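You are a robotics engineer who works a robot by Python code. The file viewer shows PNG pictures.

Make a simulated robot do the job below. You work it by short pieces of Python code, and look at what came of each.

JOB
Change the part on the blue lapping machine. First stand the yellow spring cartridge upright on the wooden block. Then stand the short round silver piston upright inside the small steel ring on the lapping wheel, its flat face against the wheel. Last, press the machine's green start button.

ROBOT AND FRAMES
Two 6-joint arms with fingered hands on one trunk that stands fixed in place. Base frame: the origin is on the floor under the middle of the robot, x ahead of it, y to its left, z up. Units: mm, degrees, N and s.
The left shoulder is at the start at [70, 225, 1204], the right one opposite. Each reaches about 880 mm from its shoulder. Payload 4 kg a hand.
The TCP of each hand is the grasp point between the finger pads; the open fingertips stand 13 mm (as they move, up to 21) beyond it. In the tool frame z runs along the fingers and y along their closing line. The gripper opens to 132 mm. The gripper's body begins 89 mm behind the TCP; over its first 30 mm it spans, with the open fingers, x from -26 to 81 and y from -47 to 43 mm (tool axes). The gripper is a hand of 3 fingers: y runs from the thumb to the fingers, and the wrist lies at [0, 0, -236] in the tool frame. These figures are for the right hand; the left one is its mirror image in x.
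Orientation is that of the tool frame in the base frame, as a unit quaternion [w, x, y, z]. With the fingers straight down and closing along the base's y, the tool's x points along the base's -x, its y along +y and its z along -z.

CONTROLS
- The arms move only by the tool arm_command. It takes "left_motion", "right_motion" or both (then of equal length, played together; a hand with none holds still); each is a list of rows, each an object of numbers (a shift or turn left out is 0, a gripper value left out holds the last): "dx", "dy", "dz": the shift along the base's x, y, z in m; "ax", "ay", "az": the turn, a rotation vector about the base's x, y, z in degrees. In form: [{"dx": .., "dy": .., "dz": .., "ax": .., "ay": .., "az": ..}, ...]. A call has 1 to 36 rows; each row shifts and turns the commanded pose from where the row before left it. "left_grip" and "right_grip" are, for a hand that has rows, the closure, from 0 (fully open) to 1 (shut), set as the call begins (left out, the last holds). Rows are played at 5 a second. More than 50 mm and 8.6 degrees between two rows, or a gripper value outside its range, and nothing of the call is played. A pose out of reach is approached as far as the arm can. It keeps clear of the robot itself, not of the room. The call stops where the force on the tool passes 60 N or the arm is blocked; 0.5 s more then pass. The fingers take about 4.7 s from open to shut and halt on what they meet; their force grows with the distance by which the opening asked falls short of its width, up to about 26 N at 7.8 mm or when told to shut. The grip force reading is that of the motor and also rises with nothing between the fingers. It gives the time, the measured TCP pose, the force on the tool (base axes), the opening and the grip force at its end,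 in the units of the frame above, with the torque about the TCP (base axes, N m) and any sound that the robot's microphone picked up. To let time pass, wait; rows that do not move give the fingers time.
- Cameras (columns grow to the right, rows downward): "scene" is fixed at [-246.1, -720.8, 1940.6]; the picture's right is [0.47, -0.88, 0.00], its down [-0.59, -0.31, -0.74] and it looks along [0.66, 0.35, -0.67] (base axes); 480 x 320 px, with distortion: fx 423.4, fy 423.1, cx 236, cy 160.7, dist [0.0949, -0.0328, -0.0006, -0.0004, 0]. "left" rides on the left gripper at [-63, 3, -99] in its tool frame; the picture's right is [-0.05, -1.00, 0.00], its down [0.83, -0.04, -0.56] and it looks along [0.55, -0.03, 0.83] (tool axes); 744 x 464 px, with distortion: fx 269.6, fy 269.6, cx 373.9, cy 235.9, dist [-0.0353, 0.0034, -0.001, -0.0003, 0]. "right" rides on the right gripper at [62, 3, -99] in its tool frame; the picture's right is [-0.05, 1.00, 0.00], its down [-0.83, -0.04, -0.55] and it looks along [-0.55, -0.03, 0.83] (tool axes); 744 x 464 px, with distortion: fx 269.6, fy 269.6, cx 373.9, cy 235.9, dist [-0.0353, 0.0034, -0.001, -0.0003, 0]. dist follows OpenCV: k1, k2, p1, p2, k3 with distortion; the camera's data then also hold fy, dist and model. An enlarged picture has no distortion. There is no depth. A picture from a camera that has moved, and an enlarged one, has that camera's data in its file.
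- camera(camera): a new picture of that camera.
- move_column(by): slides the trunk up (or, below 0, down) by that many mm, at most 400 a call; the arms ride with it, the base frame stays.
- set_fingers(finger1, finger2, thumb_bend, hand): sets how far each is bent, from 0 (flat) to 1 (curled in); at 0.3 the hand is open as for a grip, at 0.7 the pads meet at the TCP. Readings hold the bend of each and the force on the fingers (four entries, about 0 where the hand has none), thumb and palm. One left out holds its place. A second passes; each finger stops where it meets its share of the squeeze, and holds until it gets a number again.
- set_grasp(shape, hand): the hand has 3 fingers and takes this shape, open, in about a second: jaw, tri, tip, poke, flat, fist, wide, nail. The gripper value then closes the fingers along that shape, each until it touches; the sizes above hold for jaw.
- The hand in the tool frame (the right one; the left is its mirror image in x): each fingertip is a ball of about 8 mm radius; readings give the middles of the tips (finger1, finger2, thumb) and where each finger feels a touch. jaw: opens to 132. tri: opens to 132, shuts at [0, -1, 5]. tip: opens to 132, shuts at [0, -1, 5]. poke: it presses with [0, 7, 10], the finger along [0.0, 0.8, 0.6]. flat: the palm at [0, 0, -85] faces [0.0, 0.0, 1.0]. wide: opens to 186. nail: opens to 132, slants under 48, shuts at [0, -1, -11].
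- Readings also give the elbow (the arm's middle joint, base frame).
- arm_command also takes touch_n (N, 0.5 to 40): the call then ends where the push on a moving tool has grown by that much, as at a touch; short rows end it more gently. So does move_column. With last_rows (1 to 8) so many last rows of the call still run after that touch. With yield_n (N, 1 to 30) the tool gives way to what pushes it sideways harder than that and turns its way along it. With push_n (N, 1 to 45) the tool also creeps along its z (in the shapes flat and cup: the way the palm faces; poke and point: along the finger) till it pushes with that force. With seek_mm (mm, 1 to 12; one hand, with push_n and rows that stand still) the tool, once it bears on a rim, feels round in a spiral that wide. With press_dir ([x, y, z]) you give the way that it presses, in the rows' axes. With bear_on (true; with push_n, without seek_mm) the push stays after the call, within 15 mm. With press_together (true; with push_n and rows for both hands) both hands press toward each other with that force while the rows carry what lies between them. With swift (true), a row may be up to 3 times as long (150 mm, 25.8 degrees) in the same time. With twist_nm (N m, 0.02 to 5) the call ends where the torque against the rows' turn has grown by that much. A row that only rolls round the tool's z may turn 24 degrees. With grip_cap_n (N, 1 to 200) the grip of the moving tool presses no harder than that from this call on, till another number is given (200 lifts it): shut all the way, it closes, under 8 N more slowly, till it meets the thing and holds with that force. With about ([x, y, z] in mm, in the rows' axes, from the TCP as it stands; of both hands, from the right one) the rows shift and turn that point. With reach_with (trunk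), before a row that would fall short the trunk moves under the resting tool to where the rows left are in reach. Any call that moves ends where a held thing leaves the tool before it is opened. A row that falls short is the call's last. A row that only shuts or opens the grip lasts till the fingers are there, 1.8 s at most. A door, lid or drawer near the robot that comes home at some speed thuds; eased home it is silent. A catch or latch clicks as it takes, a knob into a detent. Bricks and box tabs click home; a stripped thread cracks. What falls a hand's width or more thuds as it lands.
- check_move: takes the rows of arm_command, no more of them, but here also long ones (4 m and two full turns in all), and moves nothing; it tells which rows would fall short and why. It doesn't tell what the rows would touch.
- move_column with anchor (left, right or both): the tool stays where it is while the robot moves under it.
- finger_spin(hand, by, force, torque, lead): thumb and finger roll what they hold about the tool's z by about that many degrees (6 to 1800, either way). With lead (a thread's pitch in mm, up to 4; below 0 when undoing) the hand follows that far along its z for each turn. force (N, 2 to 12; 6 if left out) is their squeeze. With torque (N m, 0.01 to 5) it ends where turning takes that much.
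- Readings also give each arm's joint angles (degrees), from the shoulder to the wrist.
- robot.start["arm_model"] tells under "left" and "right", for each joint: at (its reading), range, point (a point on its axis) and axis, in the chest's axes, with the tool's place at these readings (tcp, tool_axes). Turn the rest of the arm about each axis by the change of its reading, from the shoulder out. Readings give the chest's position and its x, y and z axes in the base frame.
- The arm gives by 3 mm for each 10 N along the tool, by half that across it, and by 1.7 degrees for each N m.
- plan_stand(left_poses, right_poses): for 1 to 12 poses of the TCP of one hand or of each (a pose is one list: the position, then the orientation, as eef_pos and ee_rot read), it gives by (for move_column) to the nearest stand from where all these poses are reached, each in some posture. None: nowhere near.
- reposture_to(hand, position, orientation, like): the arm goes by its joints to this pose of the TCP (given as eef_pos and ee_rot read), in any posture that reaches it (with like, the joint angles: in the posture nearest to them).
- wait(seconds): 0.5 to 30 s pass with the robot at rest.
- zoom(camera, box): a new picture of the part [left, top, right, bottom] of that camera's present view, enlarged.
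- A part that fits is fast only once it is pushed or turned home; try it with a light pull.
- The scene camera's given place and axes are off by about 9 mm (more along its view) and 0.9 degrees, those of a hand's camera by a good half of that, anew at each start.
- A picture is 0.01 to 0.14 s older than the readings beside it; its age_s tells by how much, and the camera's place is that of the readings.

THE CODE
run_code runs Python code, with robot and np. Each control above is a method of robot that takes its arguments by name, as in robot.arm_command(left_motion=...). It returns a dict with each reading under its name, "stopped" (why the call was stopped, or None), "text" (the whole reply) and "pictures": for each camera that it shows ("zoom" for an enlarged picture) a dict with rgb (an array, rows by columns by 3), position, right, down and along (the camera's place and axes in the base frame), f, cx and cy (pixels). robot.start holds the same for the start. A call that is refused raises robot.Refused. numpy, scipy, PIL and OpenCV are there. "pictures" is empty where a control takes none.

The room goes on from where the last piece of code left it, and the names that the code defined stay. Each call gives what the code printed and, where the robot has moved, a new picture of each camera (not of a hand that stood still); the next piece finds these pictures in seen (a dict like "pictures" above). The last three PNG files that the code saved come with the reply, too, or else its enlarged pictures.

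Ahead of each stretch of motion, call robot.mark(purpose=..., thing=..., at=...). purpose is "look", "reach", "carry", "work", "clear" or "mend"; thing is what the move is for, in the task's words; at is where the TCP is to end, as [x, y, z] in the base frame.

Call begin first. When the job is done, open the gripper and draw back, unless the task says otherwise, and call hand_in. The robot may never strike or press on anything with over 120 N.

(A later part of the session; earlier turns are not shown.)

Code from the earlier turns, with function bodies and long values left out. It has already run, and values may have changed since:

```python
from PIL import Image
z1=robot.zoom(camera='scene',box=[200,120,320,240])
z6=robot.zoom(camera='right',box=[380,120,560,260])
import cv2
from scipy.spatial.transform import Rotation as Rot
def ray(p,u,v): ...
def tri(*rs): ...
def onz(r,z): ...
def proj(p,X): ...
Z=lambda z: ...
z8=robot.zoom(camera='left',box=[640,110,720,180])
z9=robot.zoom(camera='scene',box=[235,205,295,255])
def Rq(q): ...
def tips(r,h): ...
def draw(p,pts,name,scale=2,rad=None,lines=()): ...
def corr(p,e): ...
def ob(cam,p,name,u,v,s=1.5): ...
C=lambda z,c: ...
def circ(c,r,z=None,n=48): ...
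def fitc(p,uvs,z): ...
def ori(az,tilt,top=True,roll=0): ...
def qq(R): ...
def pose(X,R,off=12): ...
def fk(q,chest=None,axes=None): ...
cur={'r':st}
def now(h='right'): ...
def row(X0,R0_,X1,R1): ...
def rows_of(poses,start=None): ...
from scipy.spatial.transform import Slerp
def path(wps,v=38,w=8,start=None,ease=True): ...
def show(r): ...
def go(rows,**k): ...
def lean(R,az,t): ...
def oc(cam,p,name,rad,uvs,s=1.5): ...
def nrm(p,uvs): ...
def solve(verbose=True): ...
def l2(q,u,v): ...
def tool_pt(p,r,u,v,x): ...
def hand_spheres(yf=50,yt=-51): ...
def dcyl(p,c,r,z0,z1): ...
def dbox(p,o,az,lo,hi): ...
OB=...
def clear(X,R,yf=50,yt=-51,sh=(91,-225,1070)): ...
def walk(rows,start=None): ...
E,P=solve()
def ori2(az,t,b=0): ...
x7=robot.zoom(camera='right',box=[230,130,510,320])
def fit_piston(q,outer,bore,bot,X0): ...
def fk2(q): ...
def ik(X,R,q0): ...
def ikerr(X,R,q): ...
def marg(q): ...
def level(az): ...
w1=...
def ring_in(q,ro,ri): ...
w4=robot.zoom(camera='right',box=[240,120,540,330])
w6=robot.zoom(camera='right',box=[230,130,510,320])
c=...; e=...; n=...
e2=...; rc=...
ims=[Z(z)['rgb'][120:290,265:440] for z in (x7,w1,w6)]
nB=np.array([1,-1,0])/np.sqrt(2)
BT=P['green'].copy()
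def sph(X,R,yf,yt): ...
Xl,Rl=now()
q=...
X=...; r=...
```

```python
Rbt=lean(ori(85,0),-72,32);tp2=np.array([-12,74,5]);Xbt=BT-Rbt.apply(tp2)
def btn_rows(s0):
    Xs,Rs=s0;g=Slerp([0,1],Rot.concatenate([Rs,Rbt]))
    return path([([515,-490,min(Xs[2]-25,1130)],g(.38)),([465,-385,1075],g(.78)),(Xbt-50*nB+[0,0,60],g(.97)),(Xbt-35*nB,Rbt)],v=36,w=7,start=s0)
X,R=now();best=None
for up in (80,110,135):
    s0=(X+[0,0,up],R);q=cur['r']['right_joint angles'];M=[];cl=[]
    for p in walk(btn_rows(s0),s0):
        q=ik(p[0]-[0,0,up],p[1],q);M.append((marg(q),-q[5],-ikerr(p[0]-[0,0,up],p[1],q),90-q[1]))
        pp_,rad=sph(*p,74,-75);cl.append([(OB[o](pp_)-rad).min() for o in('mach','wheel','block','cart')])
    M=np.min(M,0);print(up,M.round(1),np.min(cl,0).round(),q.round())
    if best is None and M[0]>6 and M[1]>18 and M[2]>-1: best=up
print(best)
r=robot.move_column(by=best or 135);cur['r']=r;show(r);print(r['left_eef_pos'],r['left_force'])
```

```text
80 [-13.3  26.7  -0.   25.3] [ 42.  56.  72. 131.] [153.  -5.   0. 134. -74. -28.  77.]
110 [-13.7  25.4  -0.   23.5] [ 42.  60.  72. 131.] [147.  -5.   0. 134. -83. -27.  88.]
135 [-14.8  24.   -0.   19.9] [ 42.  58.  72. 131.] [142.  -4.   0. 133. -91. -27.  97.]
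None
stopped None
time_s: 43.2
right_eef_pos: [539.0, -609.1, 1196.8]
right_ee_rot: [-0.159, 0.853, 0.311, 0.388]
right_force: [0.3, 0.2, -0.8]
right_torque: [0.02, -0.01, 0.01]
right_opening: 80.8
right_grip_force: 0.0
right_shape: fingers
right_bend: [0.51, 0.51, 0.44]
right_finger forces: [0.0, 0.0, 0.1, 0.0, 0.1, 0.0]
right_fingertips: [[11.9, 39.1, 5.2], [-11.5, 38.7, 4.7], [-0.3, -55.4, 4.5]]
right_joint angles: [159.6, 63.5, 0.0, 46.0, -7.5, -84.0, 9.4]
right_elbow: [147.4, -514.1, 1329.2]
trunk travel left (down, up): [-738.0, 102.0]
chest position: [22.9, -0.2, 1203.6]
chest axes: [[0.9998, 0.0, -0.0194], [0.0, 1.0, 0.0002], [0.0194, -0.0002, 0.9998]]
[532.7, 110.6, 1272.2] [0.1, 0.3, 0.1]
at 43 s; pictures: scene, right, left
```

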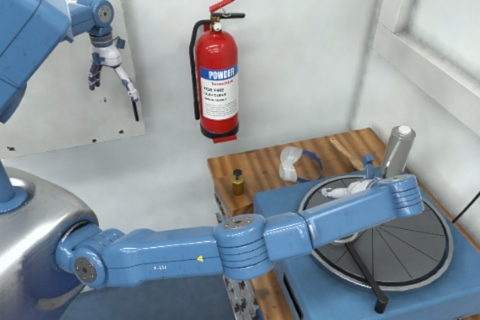

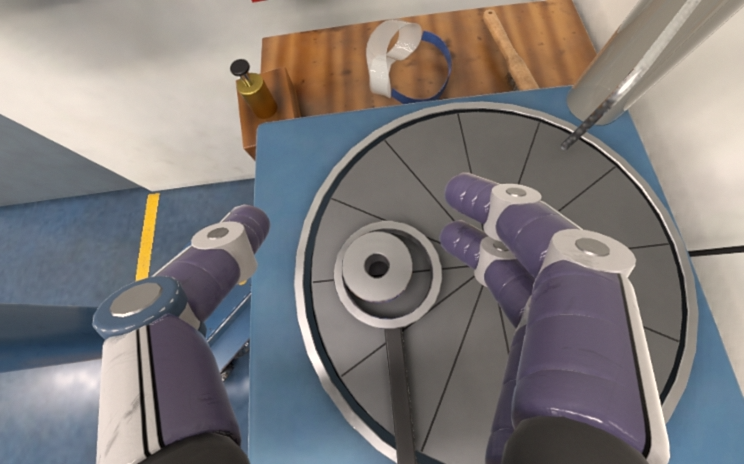

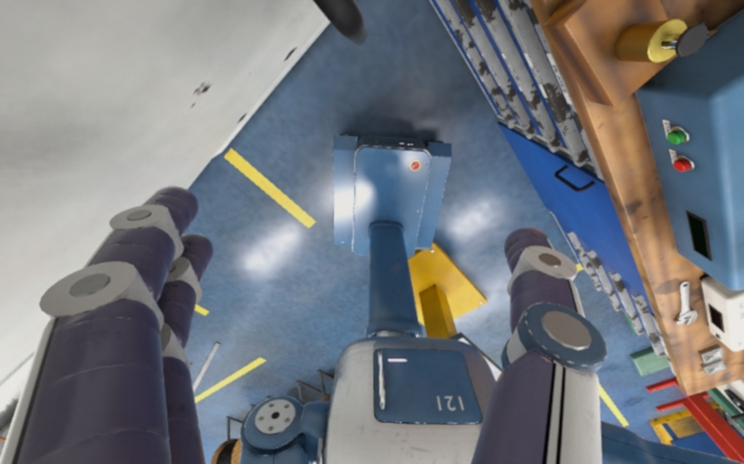

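```python
X,R=now();q0=np.array(cur['r']['right_joint angles'])
Xpre=Xbt-25*nB
qe=ik(Xpre,Rbt,[142,-4,0,133,-91,-27,97]);print(qe.round(),Xpre.round())
qs=[]
for t in np.linspace(0,1,11):
    qi=q0+(qe-q0)*t;a,b,_=fk2(qi);pp_,rad=sph(a,b,74,-75)
    print(round(t,1),a.round(),np.degrees((b*R.inv()).magnitude()).round(),np.degrees((b*Rbt.inv()).magnitude()).round(),[round((OB[o](pp_)-rad).min()) for o in('mach','wheel','block','cart','noz')])
g=Slerp([0,1],Rot.concatenate([R,Rbt]))
rows=path([([552,-490,1150],g(.35)),([515,-375,1080],g(.72)),(Xbt-42*nB+[0,0,55],g(.95)),(Xpre,Rbt)],v=34,w=7)
q=q0
for p in walk(rows):
    q=ik(*p,q);pp_,rad=sph(*p,74,-75);print(p[0].round(),q.round().astype(int).tolist(),round(ikerr(*p,q)),[round((OB[o](pp_)-rad).min()) for o in('mach','wheel','block','cart','noz')])
print(robot.check_move(right_motion=rows+[dict(dx=.025,dy=-.025)])['text'])
```

```text
[142.  -2.   0. 132. -92. -29.  95.] [ 439. -341.  926.]
0.0 [ 540. -610. 1196.] 0.0 87.0 [165, 121, 373, 366, 115]
0.1 [ 557. -576. 1169.] 14.0 78.0 [138, 94, 327, 320, 106]
0.2 [ 567. -547. 1142.] 27.0 68.0 [115, 71, 284, 278, 110]
0.3 [ 571. -522. 1116.] 39.0 59.0 [90, 53, 247, 245, 122]
0.4 [ 572. -499. 1092.] 50.0 50.0 [58, 38, 214, 219, 138]
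0.5 [ 570. -475. 1068.] 59.0 41.0 [27, 20, 186, 187, 158]
0.6 [ 563. -449. 1043.] 67.0 33.0 [0, -1, 163, 136, 184]
0.7 [ 550. -420. 1016.] 74.0 25.0 [17, 11, 145, 95, 219]
0.8 [ 527. -391.  986.] 79.0 17.0 [-14, 51, 107, 84, 262]
0.9 [ 491. -364.  955.] 84.0 8.0 [-23, 94, 79, 109, 313]
1.0 [ 439. -341.  926.] 88.0 0.0 [32, 144, 72, 129, 371]
[ 543. -595. 1192.] [164, 64, 0, 52, -13, -81, 11] 0 [164, 120, 359, 352, 113]
[ 548. -568. 1183.] [169, 63, 0, 62, -22, -75, 15] 0 [158, 114, 335, 325, 116]
[ 551. -541. 1172.] [172, 62, 0, 70, -29, -71, 18] 0 [144, 103, 311, 300, 127]
[ 552. -514. 1161.] [173, 59, 0, 78, -35, -68, 21] 0 [129, 95, 289, 276, 142]
[ 552. -488. 1149.] [173, 56, 0, 85, -39, -64, 24] 0 [114, 93, 267, 255, 159]
[ 549. -461. 1136.] [172, 52, 0, 92, -43, -60, 28] 0 [99, 84, 246, 236, 181]
[ 543. -434. 1122.] [171, 46, 0, 99, -47, -57, 32] 0 [89, 73, 225, 220, 209]
[ 533. -408. 1107.] [170, 40, 0, 105, -49, -53, 37] 0 [85, 69, 207, 194, 238]
[ 522. -386. 1091.] [168, 33, 0, 111, -52, -49, 41] 0 [87, 74, 192, 165, 265]
[ 509. -369. 1073.] [166, 26, 0, 116, -54, -45, 45] 0 [69, 83, 170, 143, 288]
[ 485. -354. 1052.] [165, 21, 0, 123, -59, -41, 52] 0 [47, 99, 150, 129, 316]
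[ 456. -341. 1028.] [164, 14, 0, 130, -64, -36, 61] 0 [36, 120, 130, 129, 345]
[ 434. -332. 1002.] [160, 5, 0, 135, -69, -30, 70] 0 [41, 138, 111, 134, 368]
[ 427. -329.  975.] [154, -2, 0, 136, -76, -26, 81] 0 [47, 145, 92, 134, 377]
[ 433. -336.  943.] [146, -3, 0, 134, -87, -27, 92] 0 [40, 144, 76, 131, 375]
[ 439. -341.  926.] [142, -2, 0, 132, -92, -29, 95] 0 [32, 144, 72, 129, 371]
every row is in reach
right fingertips at the last pose, as now bent (base frame): [[504.0, -361.0, 924.0], [501.0, -381.0, 936.0], [409.0, -368.0, 911.0]]
at 43 s; pictures: scene
```

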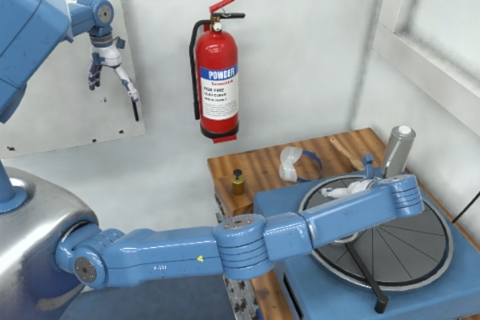

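```python
rows=path([([574,-495,1146],g(.35)),([530,-372,1078],g(.72)),(Xbt-40*nB+[0,0,55],g(.95)),(Xpre,Rbt)],v=34,w=7)
q=q0;M=[];cl=[]
for p in walk(rows):
    q=ik(*p,q);pp_,rad=sph(*p,74,-75);M.append(marg(q));cl.append([(OB[o](pp_)-rad).min() for o in('mach','wheel','block','cart','noz','bench')])
chk=robot.check_move(right_motion=rows)['text'];print(min(M),np.min(cl,0).round(),chk)
if 'every row' in chk and np.min(cl)>20:
    robot.mark(purpose='reach',thing='green start button',at=[float(v) for v in Xpre.round(1)])
    r=go(rows,right_grip=0.0)
    print([t.round(1) for t in tips(r,'right')])
    v1=robot.zoom(camera='right',box=[440,130,680,330])
    v2=robot.zoom(camera='left',box=[610,105,720,200])
    v3=robot.zoom(camera='scene',box=[225,200,305,270])
```

```text
4.048197532852356 [ 32.  66.  72. 122. 105.  33.] every row is in reach
right fingertips at the last pose, as now bent (base frame): [[479.0, -336.0, 924.0], [476.0, -356.0, 937.0], [384.0, -343.0, 911.0]]
stopped None
time_s: 47.5
right_eef_pos: [437.6, -343.6, 926.7]
right_ee_rot: [0.254, 0.708, 0.65, -0.109]
right_force: [-0.5, -0.3, 0.4]
right_torque: [-0.01, -0.02, -0.01]
right_opening: 131.8
right_grip_force: 0.0
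right_shape: jaw
right_bend: [0.3, 0.3, 0.3]
right_finger forces: [0.0, 0.1, 0.1, 0.0, 0.0, 0.1]
right_fingertips: [[11.7, 74.2, 5.2], [-12.9, 74.1, 5.6], [-0.2, -75.0, 4.8]]
right_joint angles: [142.6, -0.2, 0.0, 132.4, -94.2, -30.0, 96.8]
right_elbow: [290.2, -220.2, 1444.5]
right joints allow a turn about the tool's z of: [80.0, -260.0]
trunk travel left (down, up): [-738.0, 102.0]
chest position: [22.4, 0.1, 1203.7]
chest axes: [[0.9998, 0.0001, -0.019], [-0.0001, 1.0, -0.0001], [0.019, 0.0001, 0.9998]]
[array([ 512.4, -338. ,  932.8]), array([ 509.2, -359.5,  944.4]), array([ 365.2, -344.2,  906.4])]
at 48 s; pictures: scene, right, 138_zoom.png, 139_zoom.png, 140_zoom.png
```

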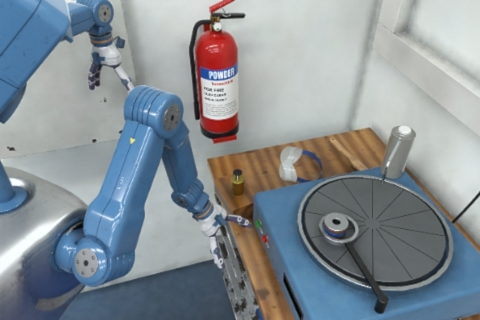

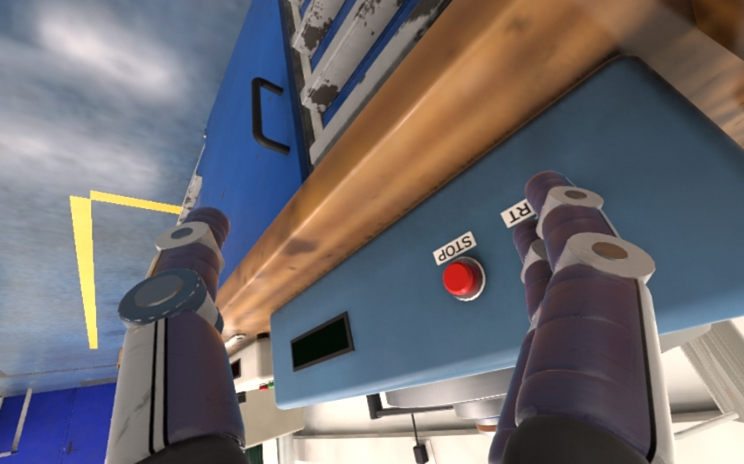

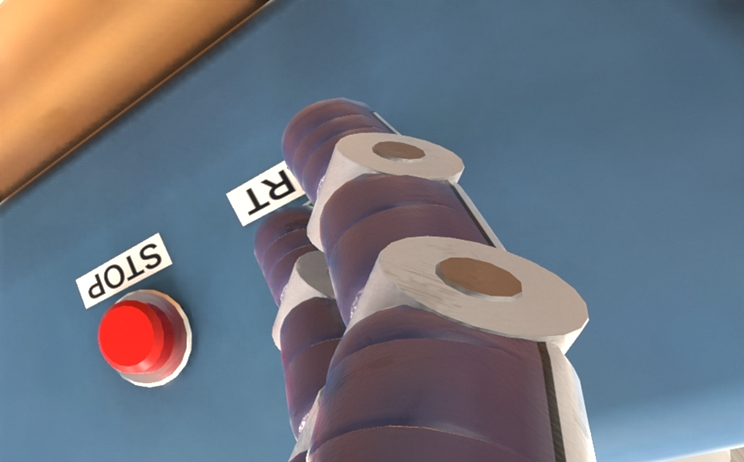

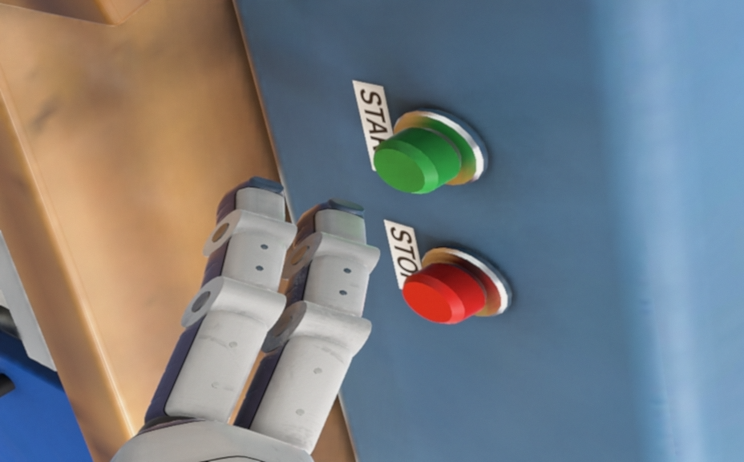

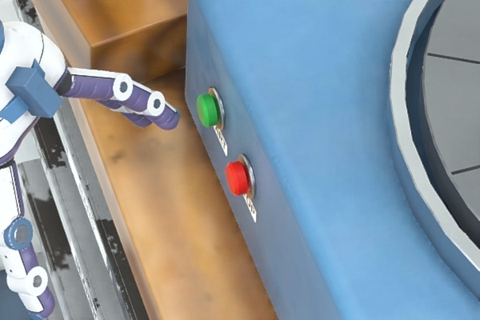

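```python
gq=tri(ray(C(v3,'scene'),203,110),ray(C(v2,'left'),399,172));rq=tri(ray(C(v3,'scene'),232,179),ray(C(v2,'left'),426,303),ray(C(v1,'right'),128,337))
fq=tri(ray(C(v3,'scene'),168,119),ray(C(v2,'left'),331,230))
print('green',gq,'red',rq,'tip',fq,tips(cur['r'],'right')[1])
draw(C(v2,'left'),tips(cur['r'],'right')[:2]+[P['green']],'a.png',scale=1,rad=8)
draw(C(v3,'scene'),tips(cur['r'],'right')+[P['green']],'b.png',scale=1.6,rad=8)
v4=robot.zoom(camera='scene',box=[305,195,385,255]);v5=robot.zoom(camera='scene',box=[215,155,275,215])
Image.fromarray(np.hstack([Z(v4)['rgb'],Z(v5)['rgb']]).astype(np.uint8)).save('c.png')
print(proj(C(v1,'right'),P['red']))
```

```text
green (array([ 527.5, -374.9,  945. ]), [0.1, 0.1]) red (array([ 485.2, -417.2,  943.4]), [0.4, 1.6, 1.5]) tip (array([ 507.6, -359.7,  948.9]), [1.1, 1.1]) [ 509.18292685 -359.50009858  944.35365256]
[[128.95132526 339.94950453]]
at 48 s; pictures: a.png, b.png, c.png
```

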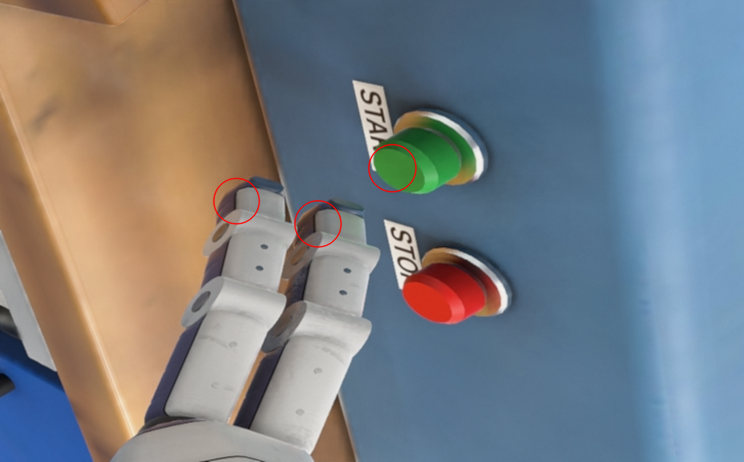

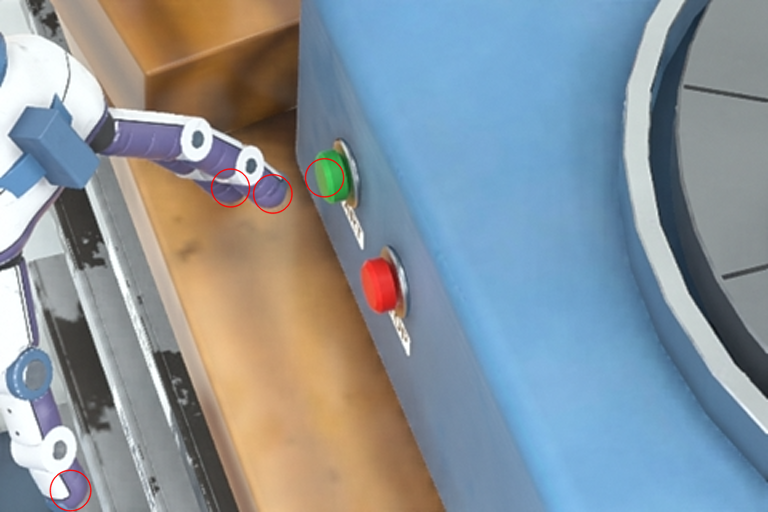

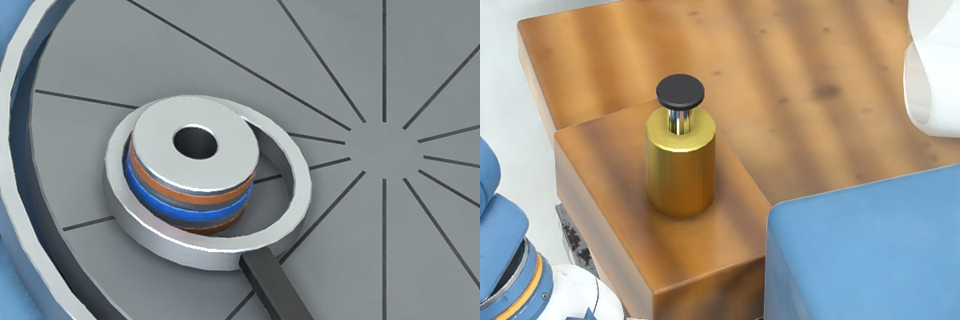

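```python
X,R=now();lat=np.array([2.1,2.1,-1.0])
robot.mark(purpose='work',thing='green start button',at=[float(v) for v in (X+lat+24*nB).round(1)])
mk=lambda d:dict(dx=float(d[0])/1000,dy=float(d[1])/1000,dz=float(d[2])/1000)
rows=[mk(4*nB+lat/3)]*3+[mk(2*nB)]*9
r=go(rows,touch_n=10)
t2=tips(r,'right')[1];print(t2.round(1),'depth',((t2-P['green'])@nB+8).round(1))
v6=robot.zoom(camera='left',box=[610,105,720,200])
v7=robot.zoom(camera='scene',box=[225,200,305,270])
v8=robot.zoom(camera='scene',box=[305,195,385,255])
```

```text
stopped stopped in row 12 (right hand): the force on the tool changed by as much as was asked; the commanded pose now lies on the row's line, as far along as the tool got
time_s: 50.3
right_eef_pos: [455.6, -354.5, 927.7]
right_ee_rot: [0.254, 0.703, 0.655, -0.107]
right_force: [-5.6, 2.6, -0.5]
right_torque: [-0.03, -0.06, 0.16]
right_opening: 131.9
right_grip_force: 0.1
right_shape: jaw
right_bend: [0.3, 0.31, 0.3]
right_finger forces: [0.1, 5.7, 0.1, 0.0, 0.1, 0.1]
right_fingertips: [[11.7, 74.2, 5.2], [-11.7, 71.3, 6.2], [-0.2, -75.0, 4.8]]
right_touch: [-, [-16.3, 78.9, 12.1], -]
right_joint angles: [141.5, 4.8, 0.0, 129.0, -94.6, -32.9, 91.9]
right_elbow: [295.7, -251.0, 1437.4]
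right joints allow a turn about the tool's z of: [80.0, -260.0]
trunk travel left (down, up): [-737.0, 103.0]
chest position: [22.2, 1.2, 1203.8]
chest axes: [[0.9998, 0.0001, -0.0184], [-0.0001, 1.0, -0.0009], [0.0184, 0.0009, 0.9998]]
heard: click
stopped in row 12 (right hand): the force on the tool changed by as much as was asked; the commanded pose now lies on the row's line, as far along as the tool got
[ 524.9 -368.6  943.6] depth 1.8
at 51 s; pictures: scene, right, 145_zoom.png, 146_zoom.png, 147_zoom.png
```

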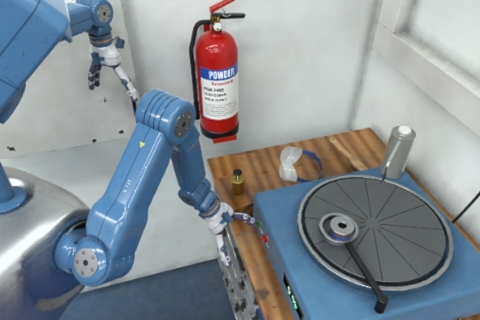

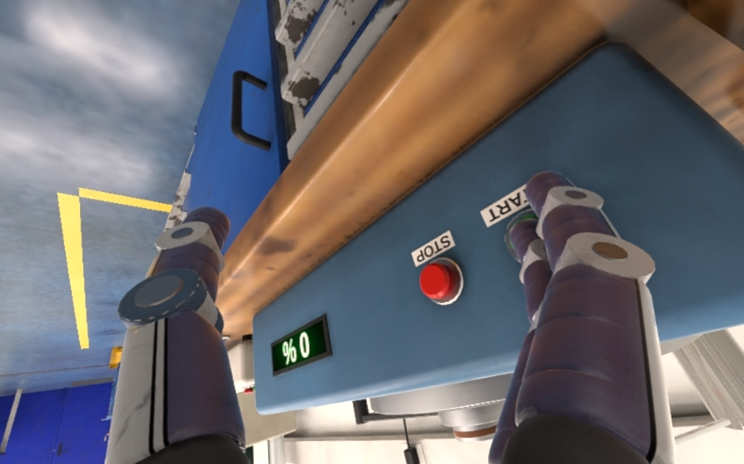

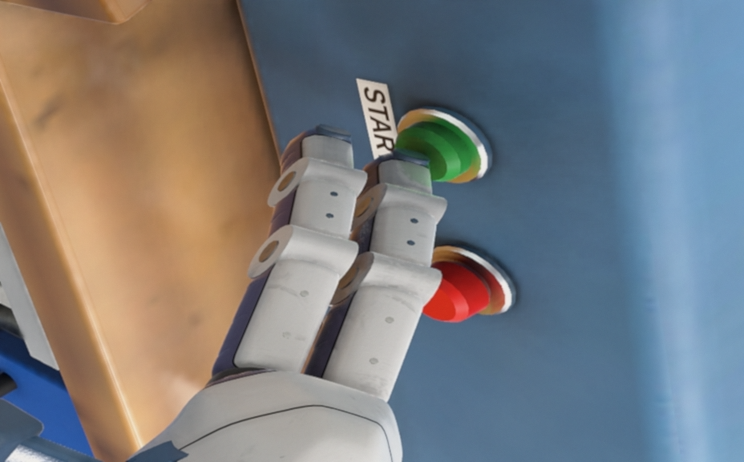

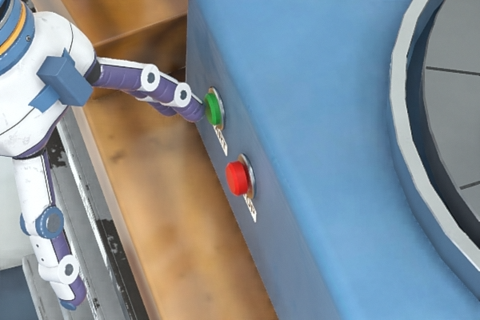

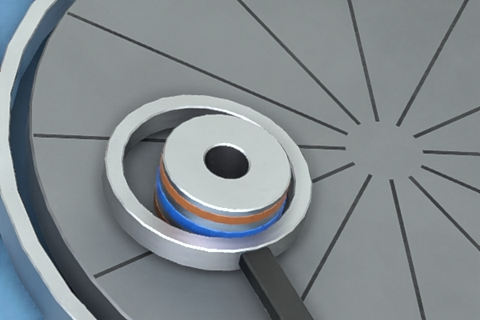

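```python
X,R=now();Xe=np.array([440,-275,1000.]);Re=lean(ori(85,0),-72,18)
rows=path([(X-25*nB+[0,0,2],R),(Xe,Re)],v=25,w=6)
chk=robot.check_move(right_motion=rows)['text'];print(chk)
if 'every row' in chk:
    robot.mark(purpose='clear',thing='green start button',at=Xe.tolist())
    r=go(rows)
    u1=robot.zoom(camera='scene',box=[205,140,465,320])
    u2=robot.zoom(camera='scene',box=[305,195,385,255])
    u3=robot.zoom(camera='left',box=[540,0,744,280])
```

```text
every row is in reach
right fingertips at the last pose, as now bent (base frame): [[516.0, -273.0, 998.0], [513.0, -295.0, 1005.0], [367.0, -271.0, 985.0]]
stopped None
time_s: 55.8
right_eef_pos: [441.5, -275.1, 997.7]
right_ee_rot: [0.143, 0.732, 0.663, -0.068]
right_force: [0.1, 0.1, 0.3]
right_torque: [0.02, -0.02, 0.01]
right_opening: 131.9
right_grip_force: 0.1
right_shape: jaw
right_bend: [0.3, 0.3, 0.3]
right_finger forces: [0.0, 0.0, 0.0, 0.1, 0.1, 0.0]
right_fingertips: [[11.7, 74.2, 5.2], [-11.9, 73.9, 5.1], [-0.2, -75.0, 4.8]]
right_joint angles: [158.5, -7.7, 0.0, 129.5, -25.4, -25.6, 31.6]
right_elbow: [214.3, -182.8, 1489.9]
right joints allow a turn about the tool's z of: [140.0, -200.0]
trunk travel left (down, up): [-737.0, 103.0]
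chest position: [22.9, 0.6, 1203.8]
chest axes: [[0.9998, 0.0, -0.019], [0.0, 1.0, -0.0001], [0.019, 0.0001, 0.9998]]
at 57 s; pictures: scene, right, 151_zoom.png, 152_zoom.png, 153_zoom.png
```

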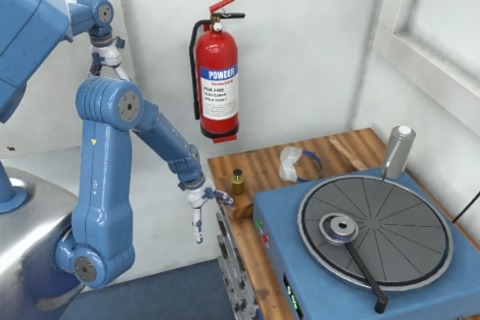

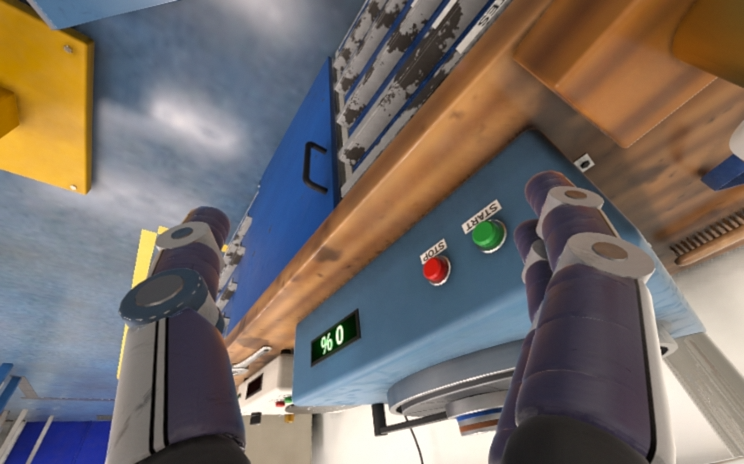

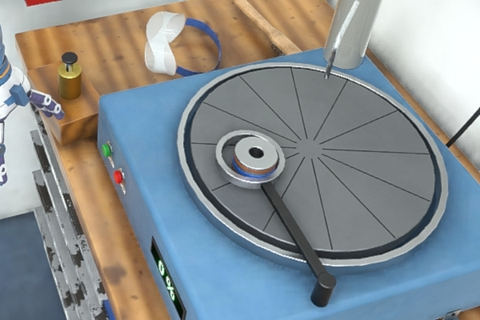

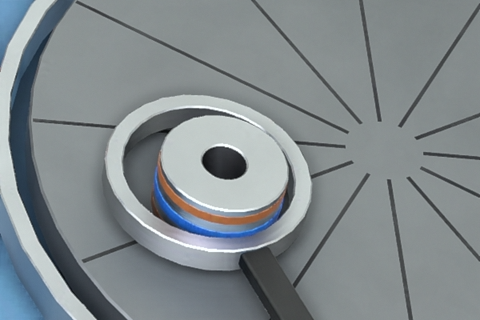

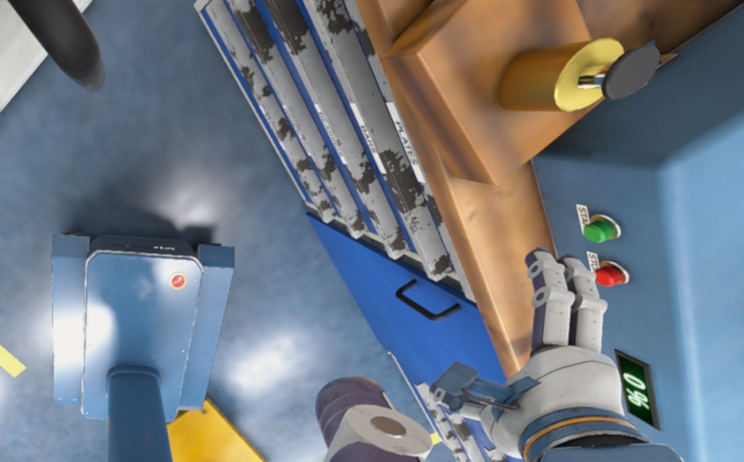

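```python
import time
for i in range(3):
    u=robot.zoom(camera='scene',box=[305,195,385,255]);time.sleep(0.6)
```

```text
at 61 s; pictures: 155_zoom.png, 156_zoom.png, 157_zoom.png
```

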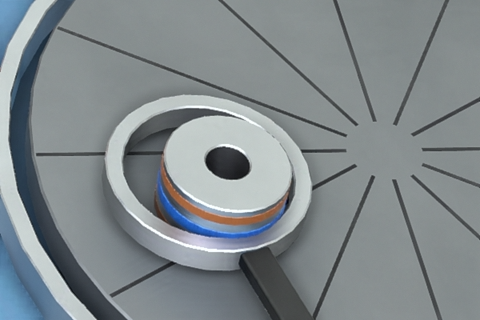

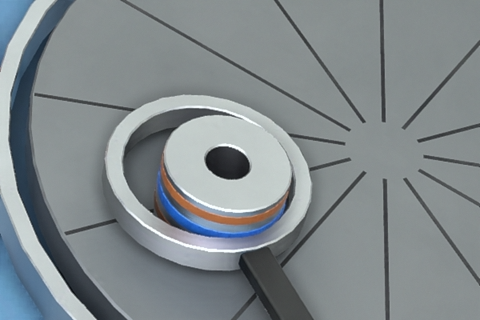

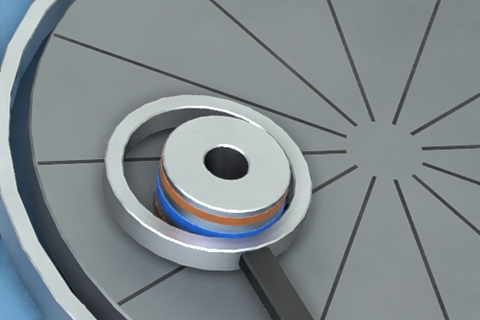

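Request:
hand_in()

```text
Handed in.
```

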